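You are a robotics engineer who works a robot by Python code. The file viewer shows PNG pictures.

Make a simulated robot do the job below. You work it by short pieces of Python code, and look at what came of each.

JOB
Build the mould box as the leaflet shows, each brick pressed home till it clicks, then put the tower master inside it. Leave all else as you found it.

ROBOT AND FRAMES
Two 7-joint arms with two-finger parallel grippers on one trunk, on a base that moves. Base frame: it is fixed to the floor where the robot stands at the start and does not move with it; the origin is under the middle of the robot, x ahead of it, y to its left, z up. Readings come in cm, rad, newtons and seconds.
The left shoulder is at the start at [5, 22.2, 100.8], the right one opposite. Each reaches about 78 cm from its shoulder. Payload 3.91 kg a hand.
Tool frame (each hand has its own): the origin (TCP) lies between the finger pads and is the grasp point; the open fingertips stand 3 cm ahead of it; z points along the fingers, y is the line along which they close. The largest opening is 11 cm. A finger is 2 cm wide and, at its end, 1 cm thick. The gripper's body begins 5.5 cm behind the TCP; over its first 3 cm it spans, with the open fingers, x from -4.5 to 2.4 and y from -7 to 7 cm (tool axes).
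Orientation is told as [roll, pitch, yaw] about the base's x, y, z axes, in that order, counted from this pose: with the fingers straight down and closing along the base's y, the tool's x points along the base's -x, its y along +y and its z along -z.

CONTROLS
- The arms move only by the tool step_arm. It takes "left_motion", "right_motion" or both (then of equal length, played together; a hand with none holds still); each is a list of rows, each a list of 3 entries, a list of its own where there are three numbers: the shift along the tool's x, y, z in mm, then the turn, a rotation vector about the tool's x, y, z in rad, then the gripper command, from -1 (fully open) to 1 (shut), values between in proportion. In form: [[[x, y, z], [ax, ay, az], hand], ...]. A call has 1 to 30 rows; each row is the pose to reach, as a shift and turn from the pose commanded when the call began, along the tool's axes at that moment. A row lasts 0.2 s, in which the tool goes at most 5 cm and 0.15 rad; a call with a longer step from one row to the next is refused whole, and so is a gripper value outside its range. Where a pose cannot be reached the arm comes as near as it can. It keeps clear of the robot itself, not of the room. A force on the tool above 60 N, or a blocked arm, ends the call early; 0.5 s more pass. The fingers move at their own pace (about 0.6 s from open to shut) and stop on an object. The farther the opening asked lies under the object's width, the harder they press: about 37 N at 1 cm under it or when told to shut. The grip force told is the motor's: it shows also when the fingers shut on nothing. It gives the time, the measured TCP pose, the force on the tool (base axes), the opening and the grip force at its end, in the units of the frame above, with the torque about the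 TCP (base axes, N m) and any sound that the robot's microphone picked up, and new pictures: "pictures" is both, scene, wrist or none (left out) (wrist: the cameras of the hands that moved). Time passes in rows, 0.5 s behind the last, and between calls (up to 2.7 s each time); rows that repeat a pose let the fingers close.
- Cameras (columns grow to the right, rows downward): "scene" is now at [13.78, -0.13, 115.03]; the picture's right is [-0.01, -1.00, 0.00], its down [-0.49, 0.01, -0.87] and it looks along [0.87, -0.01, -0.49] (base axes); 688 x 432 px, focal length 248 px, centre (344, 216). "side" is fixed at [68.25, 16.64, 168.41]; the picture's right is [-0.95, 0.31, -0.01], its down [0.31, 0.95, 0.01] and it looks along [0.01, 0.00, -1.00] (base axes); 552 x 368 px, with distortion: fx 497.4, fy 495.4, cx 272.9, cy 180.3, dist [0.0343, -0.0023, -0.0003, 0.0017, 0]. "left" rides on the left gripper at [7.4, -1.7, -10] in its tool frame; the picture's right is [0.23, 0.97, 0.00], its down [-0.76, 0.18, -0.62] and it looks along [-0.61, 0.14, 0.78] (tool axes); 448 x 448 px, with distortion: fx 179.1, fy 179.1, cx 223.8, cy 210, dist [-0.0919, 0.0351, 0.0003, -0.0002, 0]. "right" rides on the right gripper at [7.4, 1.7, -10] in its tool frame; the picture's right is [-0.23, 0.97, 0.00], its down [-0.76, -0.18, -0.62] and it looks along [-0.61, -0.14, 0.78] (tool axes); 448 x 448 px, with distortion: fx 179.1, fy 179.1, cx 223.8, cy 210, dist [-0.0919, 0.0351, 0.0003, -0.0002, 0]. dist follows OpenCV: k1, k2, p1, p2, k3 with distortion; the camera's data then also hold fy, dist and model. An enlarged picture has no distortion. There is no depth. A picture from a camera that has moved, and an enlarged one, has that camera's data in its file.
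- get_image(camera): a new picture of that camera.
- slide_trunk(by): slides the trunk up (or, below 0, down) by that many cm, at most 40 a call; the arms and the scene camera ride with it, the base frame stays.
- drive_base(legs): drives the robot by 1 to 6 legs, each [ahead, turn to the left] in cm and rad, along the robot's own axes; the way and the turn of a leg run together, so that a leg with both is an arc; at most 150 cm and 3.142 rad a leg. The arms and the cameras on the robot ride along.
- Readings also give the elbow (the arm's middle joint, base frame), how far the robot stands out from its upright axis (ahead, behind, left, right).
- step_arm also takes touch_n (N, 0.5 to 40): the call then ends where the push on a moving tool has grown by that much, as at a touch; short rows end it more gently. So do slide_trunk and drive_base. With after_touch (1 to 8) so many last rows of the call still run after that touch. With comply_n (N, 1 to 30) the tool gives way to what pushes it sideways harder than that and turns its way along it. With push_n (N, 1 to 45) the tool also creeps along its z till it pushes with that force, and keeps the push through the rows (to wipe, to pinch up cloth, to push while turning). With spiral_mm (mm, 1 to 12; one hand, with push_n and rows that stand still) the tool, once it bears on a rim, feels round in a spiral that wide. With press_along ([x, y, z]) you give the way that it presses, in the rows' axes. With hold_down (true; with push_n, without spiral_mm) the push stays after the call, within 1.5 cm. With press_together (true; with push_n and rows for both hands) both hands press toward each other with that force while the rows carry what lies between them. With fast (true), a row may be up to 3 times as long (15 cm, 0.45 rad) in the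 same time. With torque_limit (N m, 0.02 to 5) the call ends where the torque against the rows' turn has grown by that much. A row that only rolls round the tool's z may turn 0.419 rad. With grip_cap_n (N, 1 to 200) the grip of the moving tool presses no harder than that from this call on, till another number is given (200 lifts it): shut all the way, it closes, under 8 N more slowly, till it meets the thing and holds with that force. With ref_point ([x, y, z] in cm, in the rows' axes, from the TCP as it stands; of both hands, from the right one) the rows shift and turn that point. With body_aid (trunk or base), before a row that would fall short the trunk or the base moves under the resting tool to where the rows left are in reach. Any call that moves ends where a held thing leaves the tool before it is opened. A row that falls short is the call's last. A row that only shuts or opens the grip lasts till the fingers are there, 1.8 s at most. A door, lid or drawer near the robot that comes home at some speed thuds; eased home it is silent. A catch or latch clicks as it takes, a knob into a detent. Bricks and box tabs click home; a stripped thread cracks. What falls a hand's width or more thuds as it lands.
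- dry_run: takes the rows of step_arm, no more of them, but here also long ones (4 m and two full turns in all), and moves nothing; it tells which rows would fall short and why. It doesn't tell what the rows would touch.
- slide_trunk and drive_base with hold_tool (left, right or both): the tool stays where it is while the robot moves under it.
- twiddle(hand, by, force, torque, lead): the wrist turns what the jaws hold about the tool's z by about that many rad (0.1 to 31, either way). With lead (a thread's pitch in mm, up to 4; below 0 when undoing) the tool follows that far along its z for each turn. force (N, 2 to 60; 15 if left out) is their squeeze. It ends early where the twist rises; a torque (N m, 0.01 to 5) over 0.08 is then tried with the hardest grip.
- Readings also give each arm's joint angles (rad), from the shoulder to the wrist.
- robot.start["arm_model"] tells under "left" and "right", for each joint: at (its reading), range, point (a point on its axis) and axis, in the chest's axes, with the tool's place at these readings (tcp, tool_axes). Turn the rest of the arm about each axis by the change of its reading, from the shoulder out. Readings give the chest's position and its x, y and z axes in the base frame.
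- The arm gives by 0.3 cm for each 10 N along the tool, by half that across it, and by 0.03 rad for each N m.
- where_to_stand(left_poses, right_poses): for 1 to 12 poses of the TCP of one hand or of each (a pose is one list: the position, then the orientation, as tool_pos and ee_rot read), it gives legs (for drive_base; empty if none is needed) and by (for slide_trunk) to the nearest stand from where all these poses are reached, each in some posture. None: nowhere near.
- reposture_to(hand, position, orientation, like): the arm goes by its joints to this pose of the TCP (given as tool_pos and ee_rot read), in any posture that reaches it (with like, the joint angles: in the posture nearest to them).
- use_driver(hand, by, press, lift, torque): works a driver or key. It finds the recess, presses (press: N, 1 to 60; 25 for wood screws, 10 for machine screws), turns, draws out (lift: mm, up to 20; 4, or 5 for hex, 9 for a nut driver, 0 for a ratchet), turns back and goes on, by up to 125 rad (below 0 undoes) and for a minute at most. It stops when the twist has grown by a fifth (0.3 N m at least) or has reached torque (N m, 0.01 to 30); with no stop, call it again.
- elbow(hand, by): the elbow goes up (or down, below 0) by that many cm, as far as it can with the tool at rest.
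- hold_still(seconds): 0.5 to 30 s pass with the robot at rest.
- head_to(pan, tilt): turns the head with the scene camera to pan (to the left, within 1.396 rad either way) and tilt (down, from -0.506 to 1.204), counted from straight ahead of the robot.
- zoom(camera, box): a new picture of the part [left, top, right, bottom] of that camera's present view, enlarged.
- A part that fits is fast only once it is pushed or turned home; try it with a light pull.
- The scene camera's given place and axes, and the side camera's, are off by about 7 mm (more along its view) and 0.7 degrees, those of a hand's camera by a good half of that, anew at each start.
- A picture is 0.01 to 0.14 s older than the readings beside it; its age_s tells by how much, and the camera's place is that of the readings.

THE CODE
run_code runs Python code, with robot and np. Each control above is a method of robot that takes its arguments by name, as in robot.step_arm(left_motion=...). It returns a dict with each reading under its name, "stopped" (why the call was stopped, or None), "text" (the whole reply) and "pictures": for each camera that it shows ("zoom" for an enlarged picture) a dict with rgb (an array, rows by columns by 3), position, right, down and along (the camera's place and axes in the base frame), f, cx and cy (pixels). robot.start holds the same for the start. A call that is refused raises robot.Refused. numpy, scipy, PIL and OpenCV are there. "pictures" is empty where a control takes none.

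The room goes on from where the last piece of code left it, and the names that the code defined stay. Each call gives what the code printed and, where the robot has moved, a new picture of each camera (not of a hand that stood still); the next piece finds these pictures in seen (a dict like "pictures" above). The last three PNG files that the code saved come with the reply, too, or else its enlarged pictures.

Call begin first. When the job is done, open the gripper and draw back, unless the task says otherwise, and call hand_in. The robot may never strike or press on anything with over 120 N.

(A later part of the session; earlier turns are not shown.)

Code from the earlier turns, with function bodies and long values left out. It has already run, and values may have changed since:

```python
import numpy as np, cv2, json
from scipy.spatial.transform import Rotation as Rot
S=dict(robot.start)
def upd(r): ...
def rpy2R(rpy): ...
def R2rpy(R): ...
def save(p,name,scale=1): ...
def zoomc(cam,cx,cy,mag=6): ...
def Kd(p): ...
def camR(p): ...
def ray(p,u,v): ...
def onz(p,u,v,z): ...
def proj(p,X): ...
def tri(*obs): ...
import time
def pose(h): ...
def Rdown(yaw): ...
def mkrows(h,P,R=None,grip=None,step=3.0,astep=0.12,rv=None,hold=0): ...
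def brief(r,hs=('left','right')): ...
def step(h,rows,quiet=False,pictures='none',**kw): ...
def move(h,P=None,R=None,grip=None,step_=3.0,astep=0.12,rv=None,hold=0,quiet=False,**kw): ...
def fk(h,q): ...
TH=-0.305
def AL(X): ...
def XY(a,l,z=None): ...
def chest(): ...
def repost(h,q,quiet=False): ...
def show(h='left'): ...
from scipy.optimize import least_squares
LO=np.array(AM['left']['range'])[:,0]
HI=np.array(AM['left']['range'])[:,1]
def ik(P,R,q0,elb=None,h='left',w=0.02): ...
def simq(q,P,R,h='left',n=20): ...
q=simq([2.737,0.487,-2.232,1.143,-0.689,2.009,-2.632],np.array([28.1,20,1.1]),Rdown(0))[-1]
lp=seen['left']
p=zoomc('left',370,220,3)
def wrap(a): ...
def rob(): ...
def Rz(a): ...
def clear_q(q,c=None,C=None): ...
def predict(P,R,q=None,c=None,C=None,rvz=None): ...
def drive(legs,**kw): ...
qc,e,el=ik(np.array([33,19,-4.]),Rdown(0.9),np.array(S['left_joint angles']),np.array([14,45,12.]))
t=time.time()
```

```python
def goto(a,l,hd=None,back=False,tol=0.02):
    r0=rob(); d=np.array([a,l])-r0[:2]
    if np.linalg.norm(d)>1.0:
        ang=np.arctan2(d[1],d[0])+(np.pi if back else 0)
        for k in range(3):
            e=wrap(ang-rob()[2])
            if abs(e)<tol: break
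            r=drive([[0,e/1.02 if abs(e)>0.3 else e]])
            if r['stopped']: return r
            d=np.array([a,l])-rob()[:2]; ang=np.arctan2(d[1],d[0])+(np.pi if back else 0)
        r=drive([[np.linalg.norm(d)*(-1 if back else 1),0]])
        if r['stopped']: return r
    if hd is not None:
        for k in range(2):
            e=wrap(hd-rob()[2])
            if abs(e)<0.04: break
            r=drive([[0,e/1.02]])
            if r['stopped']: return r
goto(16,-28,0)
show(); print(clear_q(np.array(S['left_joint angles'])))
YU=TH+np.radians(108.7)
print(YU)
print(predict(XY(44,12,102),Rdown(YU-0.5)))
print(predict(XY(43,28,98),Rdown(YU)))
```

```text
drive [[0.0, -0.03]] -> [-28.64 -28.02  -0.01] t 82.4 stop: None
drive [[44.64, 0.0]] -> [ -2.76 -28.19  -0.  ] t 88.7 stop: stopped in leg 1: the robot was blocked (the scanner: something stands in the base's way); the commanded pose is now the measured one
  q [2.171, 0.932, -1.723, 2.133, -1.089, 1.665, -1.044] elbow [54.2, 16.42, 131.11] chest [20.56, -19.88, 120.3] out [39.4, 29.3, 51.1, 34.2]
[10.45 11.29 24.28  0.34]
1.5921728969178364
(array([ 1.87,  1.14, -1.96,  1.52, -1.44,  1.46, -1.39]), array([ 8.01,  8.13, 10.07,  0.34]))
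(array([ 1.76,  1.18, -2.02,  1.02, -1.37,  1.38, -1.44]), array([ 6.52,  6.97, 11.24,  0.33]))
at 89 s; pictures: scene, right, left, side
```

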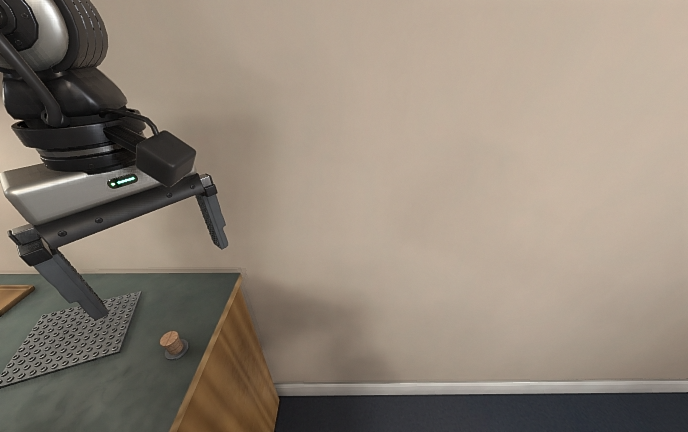

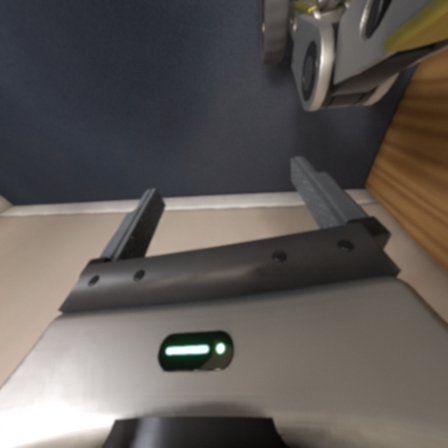

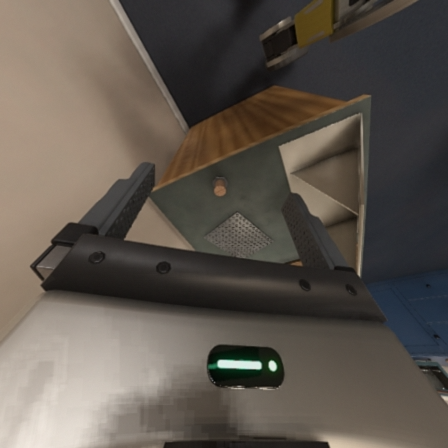

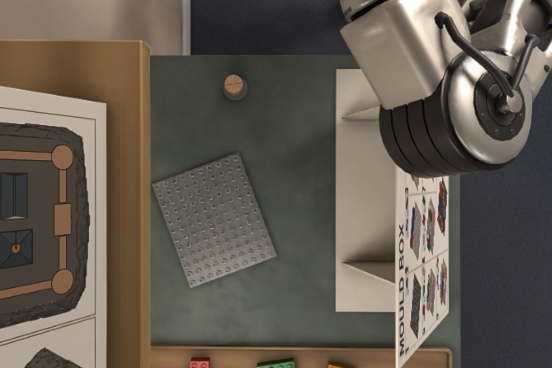

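```python
goto(-24,-31.5,None,back=True)
goto(16,-31,0)
show(); print(clear_q(np.array(S['left_joint angles'])))
print(predict(XY(44,12,102),Rdown(YU-0.5)))
print(predict(XY(43,28,98),Rdown(YU)))
```

```text
drive [[0.0, 0.16]] -> [ -2.37 -28.4    0.16] t 89.9 stop: None
drive [[-21.85, 0.0]] -> [-23.6  -31.91   0.16] t 91.8 stop: None
drive [[0.0, -0.14]] -> [-23.31 -31.52   0.02] t 92.9 stop: None
drive [[39.31, 0.0]] -> [ 16.1  -30.89   0.03] t 95.5 stop: None
  q [2.169, 0.93, -1.721, 2.131, -1.089, 1.665, -1.044] elbow [70.93, 9.33, 131.15] chest [37.71, -27.78, 120.38] out [39.3, 29.3, 51.1, 34.2]
[9.22 1.07 5.94 0.34]
(array([ 2.02,  1.77, -1.94,  2.17, -1.6 ,  1.68, -1.35]), array([3.  , 1.38, 6.13, 0.24]))
(array([ 2.02,  1.83, -2.01,  1.64, -1.68,  1.58, -1.43]), array([2.02, 1.6 , 6.12, 0.24]))
at 96 s; pictures: scene, right, left, side
```

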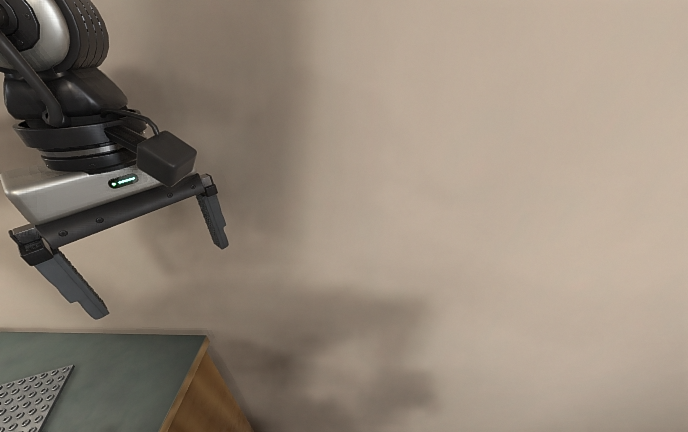

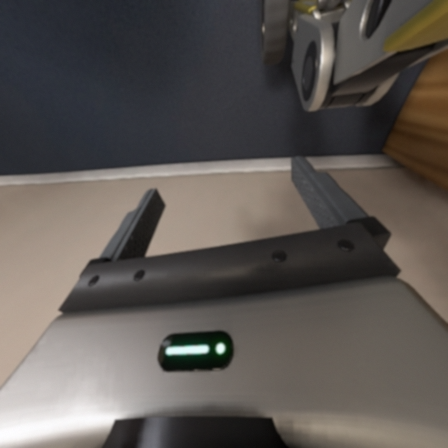

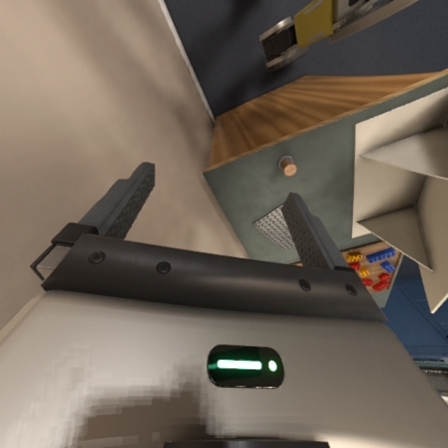

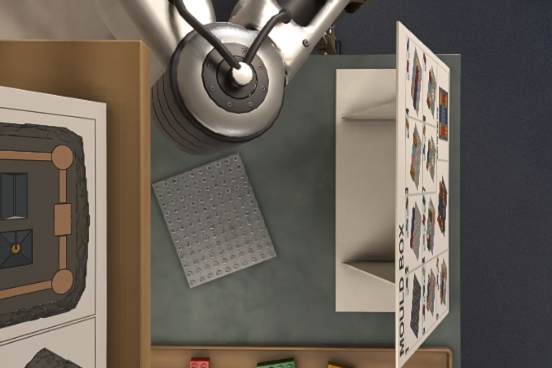

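```python
r=drive([[-12,0]])
def chestat(a,l,hd,z): return XY(a,l,z),Rz(hd+TH)
res=[]
t=time.time()
for zt in (117,120):
 for carry in ([30,30,116],[26,38,117],[30,22,108]):
  for ez in (6,11,16):
    q,e,el=ik(np.array([carry[0],carry[1],carry[2]-zt],float),Rdown(1.3),np.array([2.1,1.3,-1.7,2.1,-1.2,1.6,-1.1]),np.array([5,50,ez],float),w=0.01)
    for Ac in (14,19,24):
        cl=[clear_q(q,*chestat(a,-31,0,zt)) for a in np.linspace(-30,Ac,8)]
        d=np.min(cl,0)
        c,C=chestat(Ac,-31,0,zt)
        qs=simq(q,C.T@(XY(43,28,98)-c),C.T@Rdown(YU),n=6)
        cl=[clear_q(x,c,C) for x in qs]
        for P in ((40,21,85),(46,35.5,85),(37,32,85),(49,24,85)):
            cl+= [clear_q(x,c,C) for x in simq(qs[-1],C.T@(XY(*P)-c),C.T@Rdown(YU),n=3)]
        w=np.min(cl,0)
        res.append((min(d[:3].min(),w[:3].min()),zt,carry,ez,Ac,el.round(0),d,w))
res.sort(key=lambda x:-x[0])
for x in res[:12]: print(*x)
print(time.time()-t)
```

```text
drive [[-12, 0]] -> [  4.51 -31.     0.02] t 97.1 stop: None
-0.026894895260112683 120 [26, 38, 117] 6 14 [ 3. 52.  5.] [ 5.    0.   14.16  0.08] [ 3.56 -0.03  5.24  0.22]
-0.087565069052852 120 [26, 38, 117] 16 14 [-1. 48. 13.] [ 5.   -0.09 14.16  0.34] [ 2.74 -0.03  5.24  0.37]
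-0.12575526752872257 120 [26, 38, 117] 11 14 [ 1. 50.  9.] [ 5.   -0.13 14.16  0.23] [ 3.31 -0.03  5.24  0.29]
-0.286540277801401 120 [26, 38, 117] 6 19 [ 3. 52.  5.] [ 5.   -0.29  9.16  0.08] [ 5.55 -0.03  5.24  0.23]
-0.286540277801401 120 [26, 38, 117] 6 24 [ 3. 52.  5.] [ 5.   -0.29  4.16  0.08] [ 6.32 -0.03  5.24  0.23]
-0.8889954989728013 120 [26, 38, 117] 11 19 [ 1. 50.  9.] [ 5.   -0.89  9.16  0.23] [ 5.82 -0.03  5.24  0.28]
-1.0831821812659612 120 [26, 38, 117] 11 24 [ 1. 50.  9.] [ 5.   -1.08  4.16  0.23] [ 6.6  -0.03  5.23  0.27]
-1.3393220677038684 120 [26, 38, 117] 16 19 [-1. 48. 13.] [ 5.   -1.34  9.16  0.34] [ 6.41 -0.33  5.24  0.35]
-2.0606059149616986 120 [26, 38, 117] 16 24 [-1. 48. 13.] [ 5.   -2.06  4.16  0.34] [ 7.24 -0.31  5.23  0.33]
-3.834563336324976 120 [30, 22, 108] 6 14 [17. 48.  9.] [ 7.15  4.45 10.16  0.15] [-3.83  8.27  5.24 -0.22]
-6.0 117 [30, 30, 116] 6 14 [11. 50. 10.] [ 4.21  3.25 10.16  0.18] [-6.    4.21  5.07 -0.65]
-6.0 117 [30, 30, 116] 6 19 [11. 50. 10.] [4.02 2.52 5.16 0.18] [-6.    4.21  5.24 -0.15]
4.716257810592651
at 97 s; pictures: scene, right, left, side
```

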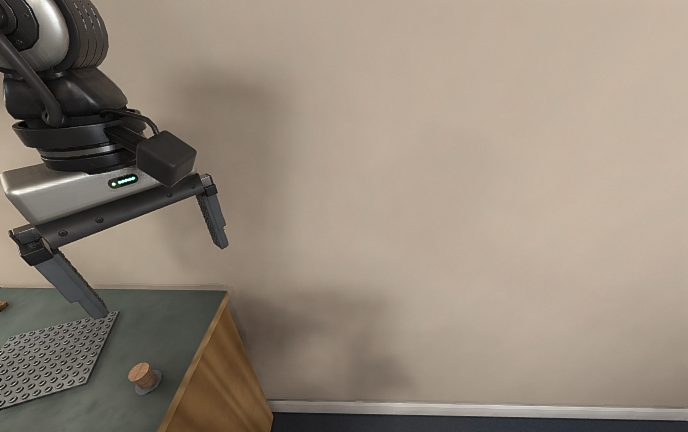

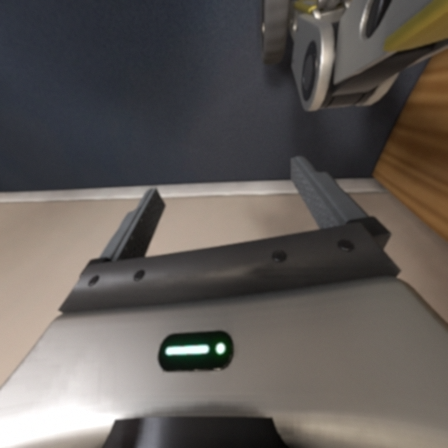

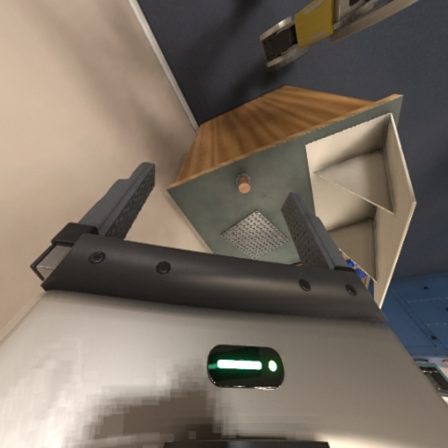

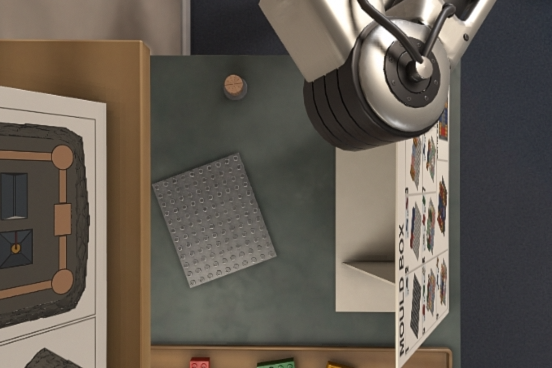

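```python
rng=np.random.default_rng(0)
def evalc(zt,carry,el,Ac,wp):
    q,e,el=ik(np.array([carry[0],carry[1],carry[2]-zt],float),Rdown(1.3),np.array([1.5,1.3,-1.7,2.1,-1.2,1.2,-1.1]),np.array(el,float),w=0.01)
    if e>0.1: return None
    cl=[clear_q(q,*chestat(a,-31,0,zt)) for a in np.linspace(-30,Ac,8)]+[clear_q(q,*chestat(-31,20,-np.pi/2,zt))]
    d=np.min(cl,0)
    c,C=chestat(Ac,-31,0,zt)
    qs=simq(q,C.T@(XY(*wp)-c),C.T@Rdown(YU-0.3),n=4)
    qs+=simq(qs[-1],C.T@(XY(43,28,98)-c),C.T@Rdown(YU),n=4)
    cl=[clear_q(x,c,C) for x in qs]
    for P in ((40,21,85),(46,35.5,85),(37,32,85),(49,24,85)):
        cl+= [clear_q(x,c,C) for x in simq(qs[-1],C.T@(XY(*P)-c),C.T@Rdown(YU),n=2)]
    w=np.min(cl,0)
    return min(d[:2].min(),w[:2].min(),d[2]+2,30*min(d[3],w[3])+3),q,el,d,w
res=[];t=time.time()
while time.time()-t<50:
    zt=rng.uniform(115,122); carry=[rng.uniform(28,38),rng.uniform(14,26),rng.uniform(92,110)]
    el=[rng.uniform(0,20),rng.uniform(30,50),rng.uniform(3,20)]; Ac=rng.uniform(10,26); wp=[rng.uniform(42,48),rng.uniform(5,15),rng.uniform(94,102)]
    o=evalc(zt,carry,el,Ac,wp)
    if o: res.append((o[0],round(zt,1),np.round(carry,1),round(Ac,1),np.round(wp),*o[1:]))
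res.sort(key=lambda x:-x[0]); print(len(res))
for x in res[:10]: print(round(x[0],1),*x[1:])
```

```text
247
1.3 121.0 [36.6 23.1 98.3] 11.3 [45.  8. 94.] [ 1.87  1.02 -2.06  2.13 -1.56  1.29 -0.76] [21.72 46.58  4.14] [4.23 7.82 6.25 0.38] [ 1.34 10.18  5.24  0.16]
1.2 120.2 [28.9 19.1 99.1] 10.1 [44. 15. 96.] [ 1.79  1.02 -1.9   2.43 -1.6   1.39 -0.45] [21.85 46.64  3.06] [ 5.55  9.91 15.22  0.08] [ 1.24 13.34  5.24  0.13]
0.9 119.8 [37.2 23.2 99. ] 10.8 [ 42.  11. 100.] [ 1.75  1.04 -1.85  2.11 -1.55  1.42 -0.79] [21.46 46.98  2.47] [ 4.13 10.72  6.09  0.4 ] [ 0.89 11.97  5.24  0.35]
-0.2 119.5 [35.3 15.  98.3] 13.1 [ 48.   7. 101.] [ 1.79  0.79 -1.89  2.16 -1.54  1.35 -0.5 ] [27.   41.92  4.18] [6.15 8.54 5.8  0.36] [-0.18  8.82  5.24  0.21]
-0.4 119.9 [ 34.   16.  109.9] 13.1 [43. 11. 96.] [ 2.09  0.83 -1.82  2.17 -1.2   1.5  -0.57] [23.81 42.96 10.28] [8.14 2.02 7.11 0.35] [-0.36  6.08  5.24  0.11]
-0.5 120.5 [ 36.7  17.8 101.1] 14.5 [ 46.  11. 101.] [ 1.88  0.86 -1.94  2.13 -1.47  1.36 -0.62] [25.08 43.56  5.58] [7.67 6.   2.99 0.39] [-0.45  7.49  4.11  0.06]
-0.5 120.8 [33.4 21.9 98.5] 22.5 [42. 11. 99.] [ 1.7   1.07 -1.85  2.26 -1.62  1.41 -0.66] [20.87 47.43  1.57] [ 4.3   9.63 -1.82  0.25] [-0.52 10.46  1.59  0.06]
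-0.6 120.9 [ 34.8  18.4 102.4] 12.6 [47. 14. 94.] [ 2.05  0.87 -2.1   2.2  -1.41  1.27 -0.61] [23.7  43.82  8.58] [8.7  2.7  6.75 0.31] [-0.57  6.77  5.24 -0.06]
-0.8 119.5 [31.4 20.7 92.4] 16.1 [43.  9. 94.] [ 1.68  1.01 -2.02  2.3  -1.77  1.27 -0.54] [22.24 46.55  0.94] [ 0.13 11.57  6.58  0.22] [-0.77 12.43  5.24  0.17]
-0.9 121.3 [29.7 15.8 94.2] 22.9 [42.  9. 98.] [ 1.61  0.85 -1.95  2.33 -1.8   1.3  -0.33] [26.15 43.26  0.13] [2.87 7.43 1.55 0.18] [-0.87 10.27  4.09 -0.03]
at 97 s; pictures: none, as the robot has not moved
```

```python
def evalc(x):
    zt,c0,c1,c2,e0,e2,Ac,Lc,w0,w1,w2=x
    q,e,el=ik(np.array([c0,c1,c2-zt],float),Rdown(1.3),np.array([1.5,1.3,-1.7,2.1,-1.2,1.2,-1.1]),np.array([e0,45,e2],float),w=0.01)
    if e>0.1: return None
    cl=[clear_q(q,*chestat(a,Lc,0,zt)) for a in np.linspace(-30,Ac,8)]+[clear_q(q,*chestat(-31,20,-np.pi/2,zt))]
    d=np.min(cl,0)
    c,C=chestat(Ac,Lc,0,zt)
    qs=simq(q,C.T@(XY(w0,w1,w2)-c),C.T@Rdown(YU-0.3),n=3)
    qs+=simq(qs[-1],C.T@(XY(43,28,98)-c),C.T@Rdown(YU),n=3)
    cl=[clear_q(x,c,C) for x in qs]
    for P in ((40,21,85),(46,35.5,85),(37,32,85),(49,24,85)):
        cl+= [clear_q(x,c,C) for x in simq(qs[-1],C.T@(XY(*P)-c),C.T@Rdown(YU),n=2)]
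    w=np.min(cl,0)
    return min(d[:2].min(),w[:2].min(),d[2]+2,30*min(d[3],w[3])+2),q,el,d,w
lo=np.array([112,26,14,92,-5,3,10,-42,38,0,94.]);hi=np.array([122,38,36,116,20,22,28,-31,48,15,108.])
best=None;t=time.time();x0=np.array([120,29,26,106,10,12,22,-37,44,8,100.]);sg=0.25
while time.time()-t<55:
    x=x0 if best is None else np.clip(best[0]+(hi-lo)*rng.normal(size=11)*rng.choice([0.05,0.12,0.3])*(rng.random(11)<0.5),lo,hi)
    o=evalc(x)
    if o and (best is None or o[0]>best[1][0]): best=(x,o)
print(best)
```

```text
(array([122.  ,  29.55,  23.03, 113.97,  20.  ,   3.  ,  18.94, -39.48,  46.58,  13.72,  98.88]), (np.float64(6.252643186274481), array([ 1.67,  1.14, -1.21,  2.33, -1.22,  1.86, -0.59]), array([19.09, 48.43,  2.09]), array([8.61, 8.63, 5.68, 0.15]), array([ 6.25, 10.14,  5.24,  0.19])))
at 97 s; pictures: none, as the robot has not moved
```

```python
def smove(P,R,minclear=3.0,**kw):
    q,cl=predict(P,R)
    c,C=chest(); err=np.linalg.norm(c+C@fk('left',q)[0]-np.array(P))
    if cl[:3].min()<minclear or cl[3]<-0.02 or err>0.3:
        raise RuntimeError(f'unsafe move: clear {cl} err {err:.2f} q {q}')
    r=move('left',P,R,**kw)
    if r['stopped'] and not kw.get('touch_n'): raise RuntimeError(r['stopped'])
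    return r
def elbow_to(z,tol=1.5):
    dz=z-S['left_elbow'][2]
    if abs(dz)>tol: upd(robot.elbow(hand='left',by=float(dz)))
def rel(a,l,z):
    c,C=chest(); v=c+C@np.array([a,l,0]); v[2]=z; return v
def hdg(): return S['robot x, y, heading'][2]
def stat(): print('  AL tcp',AL(S['left_tool_pos']),'elbow',AL(S['left_elbow']),'rob',rob(),'chest z',S['chest position'][2],'q',S['left_joint angles'],'clear',clear_q(np.array(S['left_joint angles'])))
r=drive([[-25,0]])
r=upd(robot.slide_trunk(by=121-S['chest position'][2]))
smove(rel(29.5,23,112),Rdown(hdg()+1.3)); elbow_to(124); stat()
goto(-32,-35,None,back=True); stat()
goto(20,-35,0); stat()
print(predict(XY(46,8,102),Rdown(YU-0.3)))
```

```text
drive [[-25, 0]] -> [-21.14 -31.51   0.02] t 99.2 stop: None
t=101.8 L pos [36.89, -3.65, 111.82] rot [0.0, -0.003, 1.013] F [-1.3, -0.7, -0.3] T [0.01, 0.01, -0.02] w 11.0 g 0.0 | stop: None stops so far: 1
  AL tcp [  8.14  -7.95 111.82] elbow [ -3.74  17.28 124.25] rob [-20.99 -31.46   0.02] chest z 120.67 q [1.81, 1.162, -1.396, 2.335, -1.225, 1.785, -0.621] clear [ 8.91 31.06 46.    0.18]
drive [[0.0, 0.3]] -> [-21.   -31.38   0.32] t 104.5 stop: None
drive [[-11.58, 0.0]] -> [-32.23 -35.37   0.32] t 105.6 stop: None
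  AL tcp [-11.6   -4.24 111.91] elbow [-29.97  16.72 124.27] rob [-32.23 -35.37   0.31] chest z 120.61 q [1.812, 1.162, -1.398, 2.337, -1.225, 1.785, -0.621] clear [18.61 47.12 65.57  0.18]
drive [[0.0, -0.3]] -> [-32.08 -35.3    0.01] t 107.1 stop: None
drive [[52.08, 0.0]] -> [ 19.03 -33.73   0.04] t 110.2 stop: None
  AL tcp [ 47.9   -9.56 111.91] elbow [ 35.84  15.62 124.22] rob [ 19.03 -33.73   0.04] chest z 120.63 q [1.812, 1.161, -1.398, 2.335, -1.225, 1.785, -0.621] clear [10.71  6.82  6.34  0.18]
(array([ 1.6 ,  1.74, -1.58,  2.21, -1.56,  1.59, -1.11]), array([5.68, 7.21, 6.42, 0.16]))
at 110 s; pictures: scene, right, left, side
```

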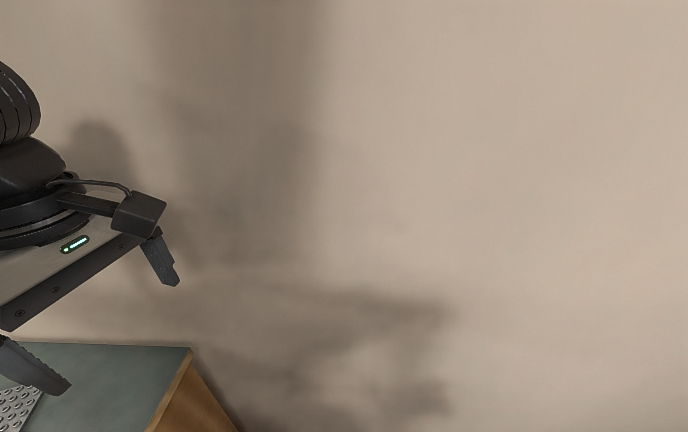

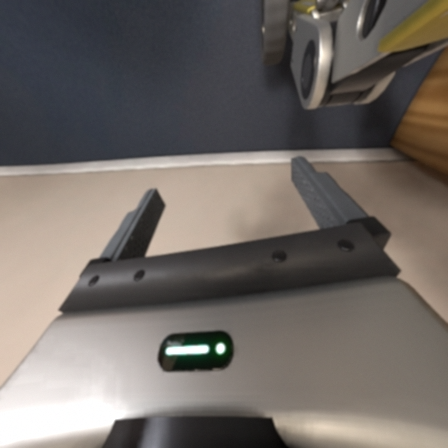

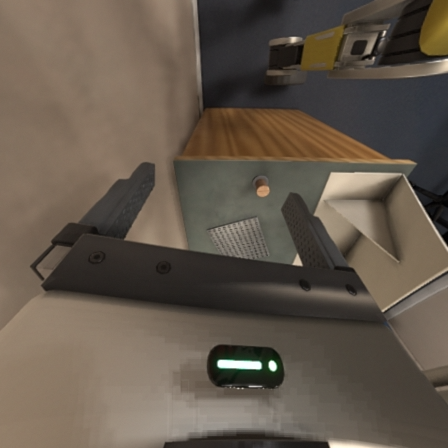

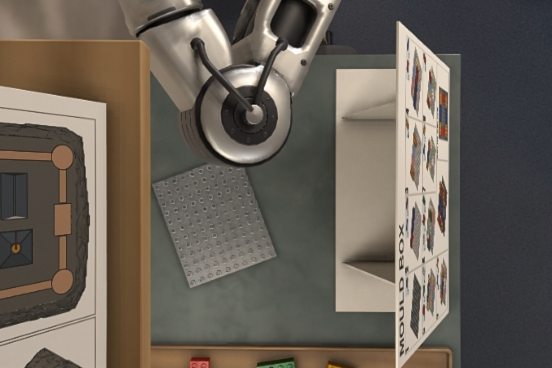

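```python
smove(XY(46,8,102),Rdown(YU-0.3)); stat()
elbow_to(128); stat()
smove(XY(43,28,100),Rdown(YU),hold=2); stat()
p=zoomc('left',224,150,1.6); save(p,'a.png',2); print({k:v for k,v in p.items() if k!='rgb'})
```

```text
t=112.5 L pos [77.9, 0.58, 102.24] rot [-0.004, 0.001, 1.286] F [-0.5, -0.8, -0.6] T [0.04, 0.0, 0.01] w 11.0 g 0.1 | stop: None stops so far: 1
  AL tcp [ 46.01   8.38 102.24] elbow [ 18.92  18.25 120.94] rob [ 19.08 -33.73   0.04] chest z 120.56 q [1.541, 1.751, -1.522, 2.21, -1.557, 1.58, -1.127] clear [ 5.91 11.04  7.98  0.3 ]
  AL tcp [ 46.04   8.4  102.19] elbow [ 18.94  17.52 127.43] rob [ 19.08 -33.73   0.04] chest z 120.7 q [0.625, 1.857, -0.75, 2.211, -1.447, 1.347, -1.143] clear [9.05 8.75 8.01 0.3 ]
t=116.4 L pos [80.45, 20.04, 99.68] rot [0.006, 0.0, 1.599] F [0.4, 0.0, 0.2] T [0.0, -0.03, -0.02] w 11.0 g 0.1 | stop: None stops so far: 1
  AL tcp [42.59 27.71 99.68] elbow [ 17.86  16.67 128.68] rob [ 19.08 -33.73   0.04] chest z 120.7 q [0.62, 1.937, -1.033, 1.604, -1.267, 1.203, -1.578] clear [ 9.36 10.25 11.62  0.63]
{'position': array([ 82.36,  12.8 , 109.7 ]), 'right': array([-0.97, -0.25,  0.01]), 'down': array([-0.2 ,  0.76,  0.62]), 'along': array([-0.16,  0.6 , -0.78]), 'f': 269.7, 'cx': 223.4, 'cy': 320.5, 'age_s': 0.12}
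at 116 s; pictures: scene, left, side, a.png
```

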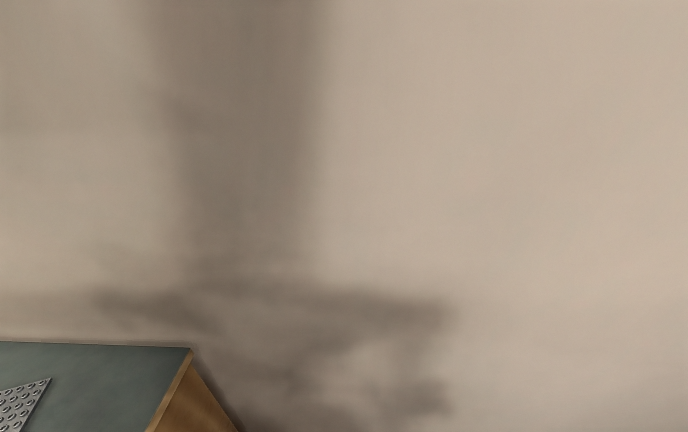

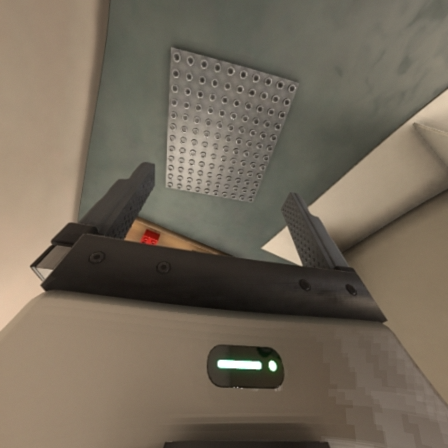

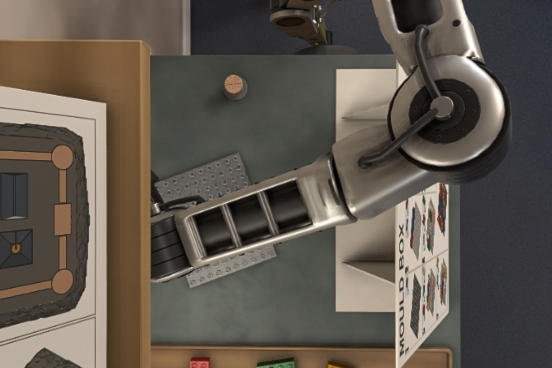

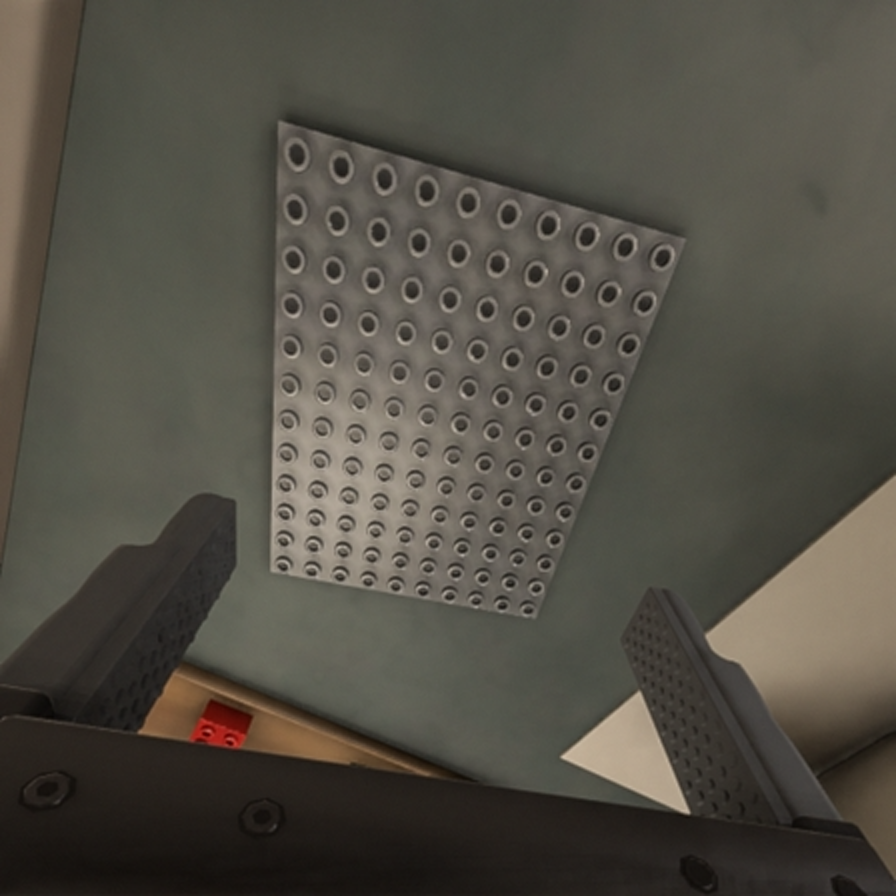

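```python
def wz(box):
    r=robot.zoom(camera='left',box=list(map(float,box))); p=dict(r['pictures']['zoom']); p['tcp']=pose('left'); return p
def settle(t=0.6):
    return upd(robot.hold_still(seconds=t))
cal=[]
def calshot():
    settle(); cal.append(wz([84,10,364,290]))
calshot()
for P,yaw,tl in [((43,29,92),0,(0,0)),((43,32,89),0,(0,0)),((43,29,94),0.8,(0,0)),((42,28,94),1.57,(0,0)),((43,28,94),0.4,(0.25,0)),((43,28,95),0,(0,-0.3)),((43,28,94),-0.6,(-0.25,0)),((44,28,94),-1.2,(0,0)),((43,28,96),-0.3,(0,0.2))]:
    R=Rdown(YU+yaw)@Rot.from_rotvec([tl[0],tl[1],0]).as_matrix()
    try:
        smove(XY(*P),R,quiet=True); calshot(); stat()
    except RuntimeError as e: print(P,yaw,e)
save(np.vstack([np.hstack([c['rgb'] for c in (cal+cal)[i:i+4]]) for i in (0,4,8)]),'a.png')
```

```text
AL tcp [43.19 29.09 92.15] elbow [ 20.57  18.28 124.92] rob [ 19.08 -33.73   0.04] chest z 120.7 q [0.564, 1.789, -1.134, 1.473, -1.295, 1.042, -1.628] clear [ 8.47 14.2  11.07  0.78]
  AL tcp [43.06 32.11 88.92] elbow [ 22.07  18.54 122.74] rob [ 19.08 -33.73   0.04] chest z 120.7 q [0.545, 1.686, -1.164, 1.288, -1.264, 1.016, -1.749] clear [ 7.83 15.85 11.25  0.88]
  AL tcp [42.81 28.72 94.1 ] elbow [ 19.66  17.72 126.62] rob [ 19.08 -33.73   0.04] chest z 120.7 q [0.515, 1.847, -1.079, 1.524, -1.267, 1.058, -0.815] clear [ 8.93 12.96  8.61  0.72]
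  AL tcp [41.98 27.97 93.87] elbow [ 19.88  17.79 127.76] rob [ 19.08 -33.73   0.04] chest z 120.39 q [0.478, 1.887, -1.084, 1.571, -1.236, 1.011, -0.044] clear [ 8.94 12.83 10.29  0.68]
  AL tcp [43.1  28.1  94.06] elbow [ 17.67  16.6  129.39] rob [ 19.08 -33.73   0.04] chest z 120.63 q [0.562, 1.972, -1.222, 1.759, -1.461, 0.703, -1.004] clear [ 9.51 13.38 11.67  0.59]
  AL tcp [43.04 28.06 94.8 ] elbow [ 20.4   17.68 127.41] rob [ 19.08 -33.73   0.04] chest z 120.63 q [0.438, 1.861, -0.967, 1.733, -1.688, 1.121, -1.218] clear [ 9.13 12.07 10.44  0.7 ]
  AL tcp [42.97 27.94 94.25] elbow [ 22.33  18.33 123.76] rob [ 19.08 -33.73   0.04] chest z 120.63 q [0.435, 1.721, -0.867, 1.494, -1.513, 1.379, -2.051] clear [ 8.25 13.36  8.6   0.63]
  AL tcp [43.99 27.88 93.83] elbow [ 20.28  17.75 126.38] rob [ 19.08 -33.73   0.04] chest z 120.63 q [0.494, 1.827, -1.033, 1.538, -1.295, 1.065, -2.772] clear [ 8.78 12.91 11.69  0.23]
  AL tcp [43.08 28.1  96.18] elbow [ 20.53  17.42 126.36] rob [ 19.08 -33.73   0.04] chest z 120.63 q [0.468, 1.822, -0.988, 1.375, -1.035, 1.236, -2.096] clear [ 8.81 12.44 10.93  0.74]
at 137 s; pictures: scene, left, side, a.png
```

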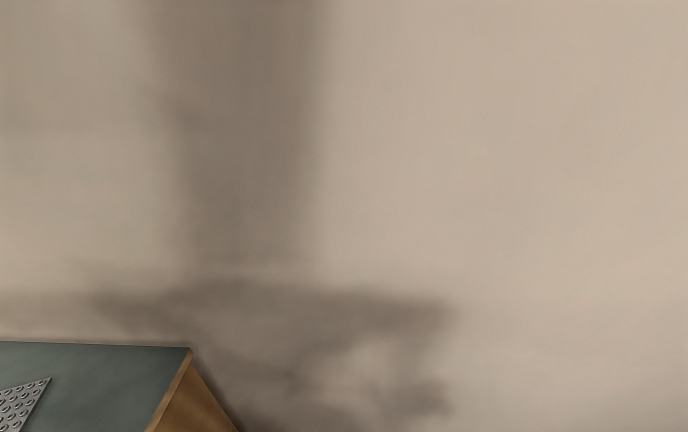

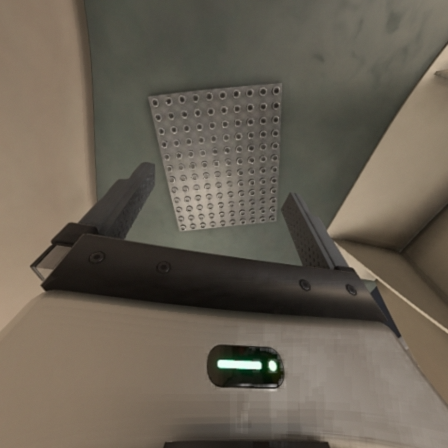

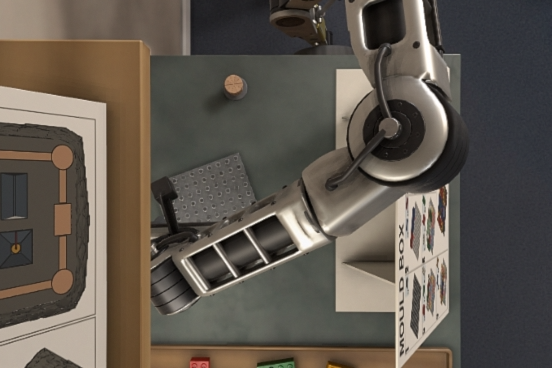

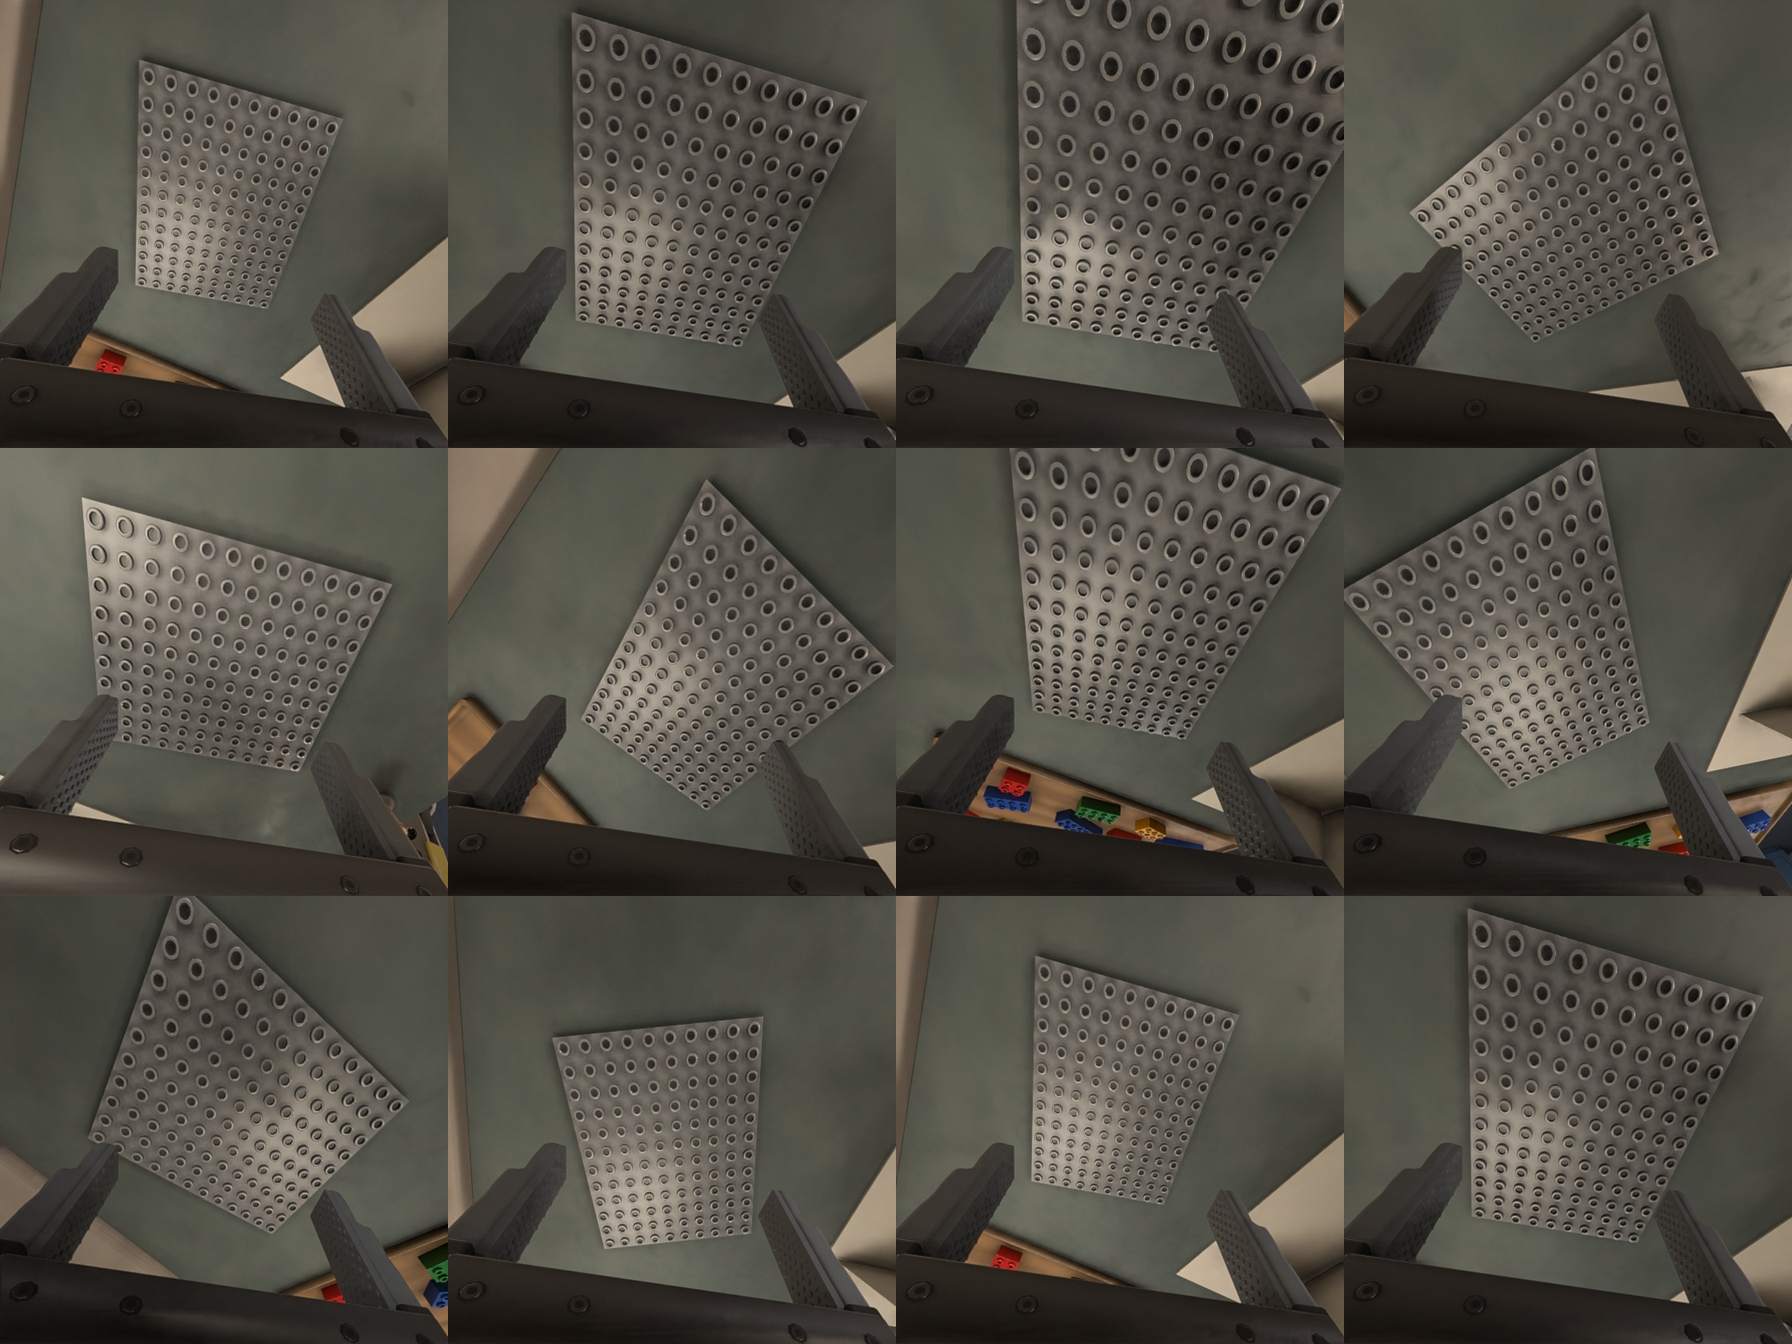

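```python
def rectify(p,c,ex,ey,half,res):
    n=int(round(2*half/res))+1
    g=np.linspace(-half,half,n); U,V=np.meshgrid(g,g)
    X=np.array(c)+U[...,None]*np.array(ex)+V[...,None]*np.array(ey)
    cc=(X.reshape(-1,3)-np.array(p['position']))@camR(p)
    if 'dist' in p: uv=proj(p,X.reshape(-1,3))
    else: uv=cc[:,:2]/cc[:,2:]*p['f']+[p['cx'],p['cy']]
    uv=uv.reshape(n,n,2).astype(np.float32)
    return cv2.remap(p['rgb'],uv[...,0],uv[...,1],cv2.INTER_CUBIC,borderMode=cv2.BORDER_CONSTANT)
p=wz([190,110,265,185])
c=onz(p,224,224,81.8)
im=rectify(p,c,[1,0,0],[0,-1,0],3,0.0075)
save(np.hstack([cv2.resize(p['rgb'],(801,801),interpolation=cv2.INTER_CUBIC),im]),'a.png')
# rough pose from the corner studs of the first view
obj=np.array([[-8.8,-7.2,0],[-8.8,7.2,0],[8.8,7.2,0],[8.8,-7.2,0]])
img=np.array([[297,155],[662,258],[528,609],[283,565]])/2
K,d=Kd(cal[0]); ok,rv,tv=cv2.solvePnP(obj,img,K,d,flags=cv2.SOLVEPNP_IPPE)
print(camR(cal[0])@tv[:,0]+cal[0]['position'],camR(cal[0])@cv2.Rodrigues(rv)[0])
```

```text
[80.38 21.16 83.3 ] [[-0.04 -1.   -0.  ]
 [ 1.   -0.04  0.  ]
 [-0.   -0.    1.  ]]
at 137 s; pictures: a.png
```

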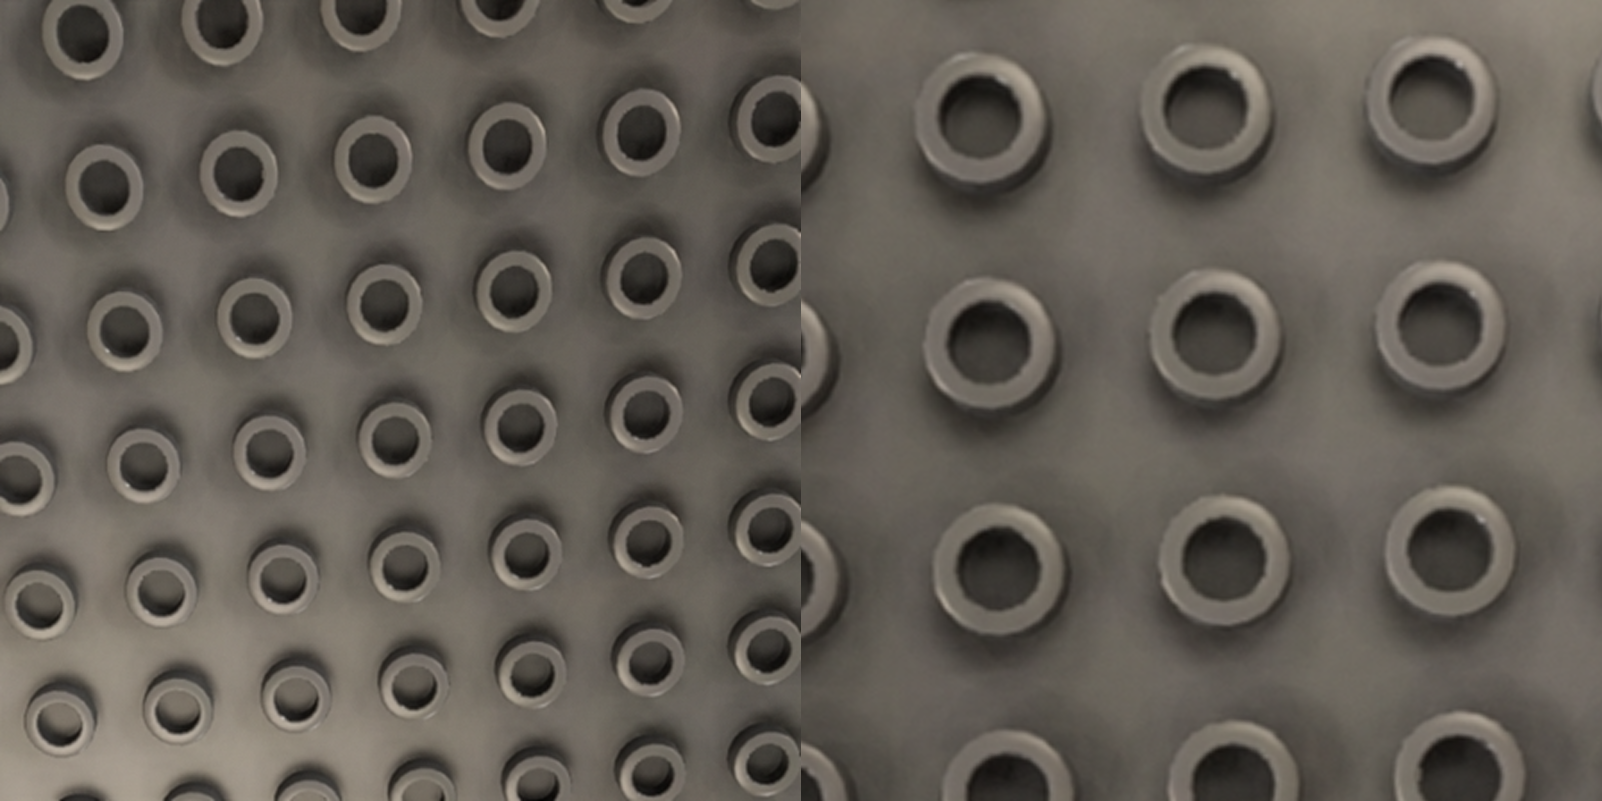

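```python
RES=0.02
def ringkernels(rin=0.297,rout=0.465,sig=0.025):
    n=int(0.56/RES); g=np.arange(-n,n+1)*RES; U,V=np.meshgrid(g,g); r=np.hypot(U,V)+1e-9
    w=np.exp(-(r-rin)**2/2/sig**2)/rin*1.0-np.exp(-(r-rout)**2/2/sig**2)/rout
    w/=np.abs(w).sum()
    return (w*U/r).astype(np.float32),(w*V/r).astype(np.float32),n
KX,KY,KN=ringkernels()
def ringscore(im):
    g=np.log(cv2.GaussianBlur(im.astype(np.float32).max(2),(0,0),0.9)+12)
    gx=cv2.Sobel(g,cv2.CV_32F,1,0,ksize=3)/8; gy=cv2.Sobel(g,cv2.CV_32F,0,1,ksize=3)/8
    m=np.hypot(gx,gy); s=1/(m+0.02)
    return cv2.filter2D(gx*s,-1,KX)+cv2.filter2D(gy*s,-1,KY)
def pproj(p,X):
    cc=(np.atleast_2d(X)-np.array(p['position']))@camR(p); return cc[:,:2]/cc[:,2:]*p['f']+[p['cx'],p['cy']]
def findstud(p,c,ex,ey,search=0.3):
    half=round((search+0.6)/RES)*RES
    uv=pproj(p,np.array([c+0.5*ex,c-0.5*ex,c+0.5*ey,c-0.5*ey]))
    H,W=p['rgb'].shape[:2]
    if uv.min()<2 or uv[:,0].max()>W-3 or uv[:,1].max()>H-3: return None
    sc=ringscore(rectify(p,c,ex,ey,half,RES)); n=sc.shape[0]//2; k=int(search/RES)
    sub=sc[n-k:n+k+1,n-k:n+k+1]; j,i=np.unravel_index(sub.argmax(),sub.shape)
    if i in(0,2*k) or j in (0,2*k): return None
    di=0.5*(sub[j,i-1]-sub[j,i+1])/(sub[j,i-1]-2*sub[j,i]+sub[j,i+1]); dj=0.5*(sub[j-1,i]-sub[j+1,i])/(sub[j-1,i]-2*sub[j,i]+sub[j+1,i])
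    X=c+ex*(i+di-k)*RES+ey*(j+dj-k)*RES
    return pproj(p,X)[0],float(sub[j,i])
PIT=1.6
PST=np.array([[(u-5.5),(v-4.5),0] for u in range(12) for v in range(10)],float)
def corr(p,x):
    q=dict(p); R=camR(p); q['position']=np.array(p['position'])+R@x[:3]; R2=R@Rot.from_rotvec(x[3:6]).as_matrix()
    q['right'],q['down'],q['along']=R2.T; return q
def detect(p,T,R,pts,search,thr=0.25):
    out=[]
    for k,m in enumerate(pts):
        f=findstud(p,T+R@m,R[:,0],R[:,1],search)
        if f and f[1]>thr: out.append((k,*f[0],f[1]))
    return np.array(out)
T0=np.array([80.38,21.16,83.3]); Rp0=Rz(np.pi/2+0.04)
dets=[]
for p in cal:
    d=detect(p,T0,Rp0,PST*PIT,0.7)
    K,_=Kd(p); ok,rv,tv,inl=cv2.solvePnPRansac(PST[d[:,0].astype(int)]*PIT,d[:,1:3].copy(),K,None,reprojectionError=1.5)
    T=camR(p)@tv[:,0]+p['position']; R=camR(p)@cv2.Rodrigues(rv)[0]
    d=detect(p,T,R,PST*PIT,0.14); dets.append(d)
    e=np.linalg.norm(pproj(p,T+PST[d[:,0].astype(int)]*PIT@R.T)-d[:,1:3],axis=1)
    print(len(inl),len(d),T,Rot.from_matrix(R).as_euler('xyz').round(4)*100,np.median(e).round(2),np.median(d[:,3]).round(2))
```

```text
7 18 [80.14 22.2  80.64] [ 22.1  -76.62 152.5 ] 0.4 0.57
10 14 [79.71 24.06 78.94] [  56.56 -120.24  122.11] 0.74 0.62
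8 10 [79.67 24.9  77.53] [  42.07 -120.28  132.43] 0.41 0.65
10 13 [75.89 23.46 76.67] [128.35 -54.37 120.48] 0.66 0.66
7 15 [77.49 20.08 78.74] [107.77  17.17 171.35] 0.52 0.69
12 13 [79.3  24.16 78.54] [  64.49 -114.44  118.85] 0.59 0.66
5 12 [79.65 26.6  77.01] [  86.51 -144.49   83.94] 0.32 0.65
6 13 [80.88 23.72 78.91] [ -24.96 -114.15  177.34] 0.54 0.58
7 12 [83.08 22.69 78.27] [-98.95 -52.88 190.19] 0.59 0.64
16 17 [80.45 22.71 79.85] [  1.94 -96.79 160.3 ] 0.47 0.47
at 137 s; pictures: none, as the robot has not moved
```

```python
def fitpose(p,T,R,pts,uv,fs=0.5):
    def f(x): return (pproj(p,T+x[:3]+pts@(Rot.from_rotvec(x[3:]).as_matrix()@R).T)-uv).ravel()
    s=least_squares(f,np.zeros(6),loss='cauchy',f_scale=fs)
    return T+s.x[:3],Rot.from_rotvec(s.x[3:]).as_matrix()@R,np.linalg.norm(s.fun.reshape(-1,2),axis=1)
dets=[]
for p in cal:
    d=detect(p,T0,Rp0,PST*PIT,0.7); n0=len(d)
    T,R,e=fitpose(p,T0,Rp0,PST[d[:,0].astype(int)]*PIT,d[:,1:3],2)
    d=detect(p,T,R,PST*PIT,0.14)
    T,R,e=fitpose(p,T,R,PST[d[:,0].astype(int)]*PIT,d[:,1:3])
    dets.append(d[e<1])
    print(n0,len(d),T,Rot.from_matrix(R).as_euler('xyz').round(4)*100,np.median(e).round(2),np.median(d[:,3]).round(2))
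```

```text
120 120 [80.41 21.1  83.33] [ -0.68  -0.27 161.06] 0.08 0.71
120 120 [80.47 20.95 83.35] [ -0.31  -0.21 161.15] 0.12 0.77
103 102 [80.48 20.94 83.24] [ -0.26  -0.05 161.14] 0.15 0.79
119 119 [80.34 20.88 83.28] [ -0.13  -0.25 161.15] 0.13 0.76
118 117 [80.15 20.72 83.29] [  0.21  -0.16 161.06] 0.06 0.77
119 119 [80.29 20.94 83.31] [ -0.19  -0.37 161.09] 0.11 0.74
116 114 [80.5  20.79 83.37] [ -0.27  -0.24 161.04] 0.12 0.73
119 119 [80.66 20.9  83.24] [ -0.22   0.09 161.09] 0.08 0.73
119 120 [80.66 20.88 83.33] [ -0.34   0.07 161.09] 0.08 0.73
120 120 [80.52 20.92 83.28] [ -0.72  -0.11 161.14] 0.1 0.73
at 137 s; pictures: none, as the robot has not moved
```

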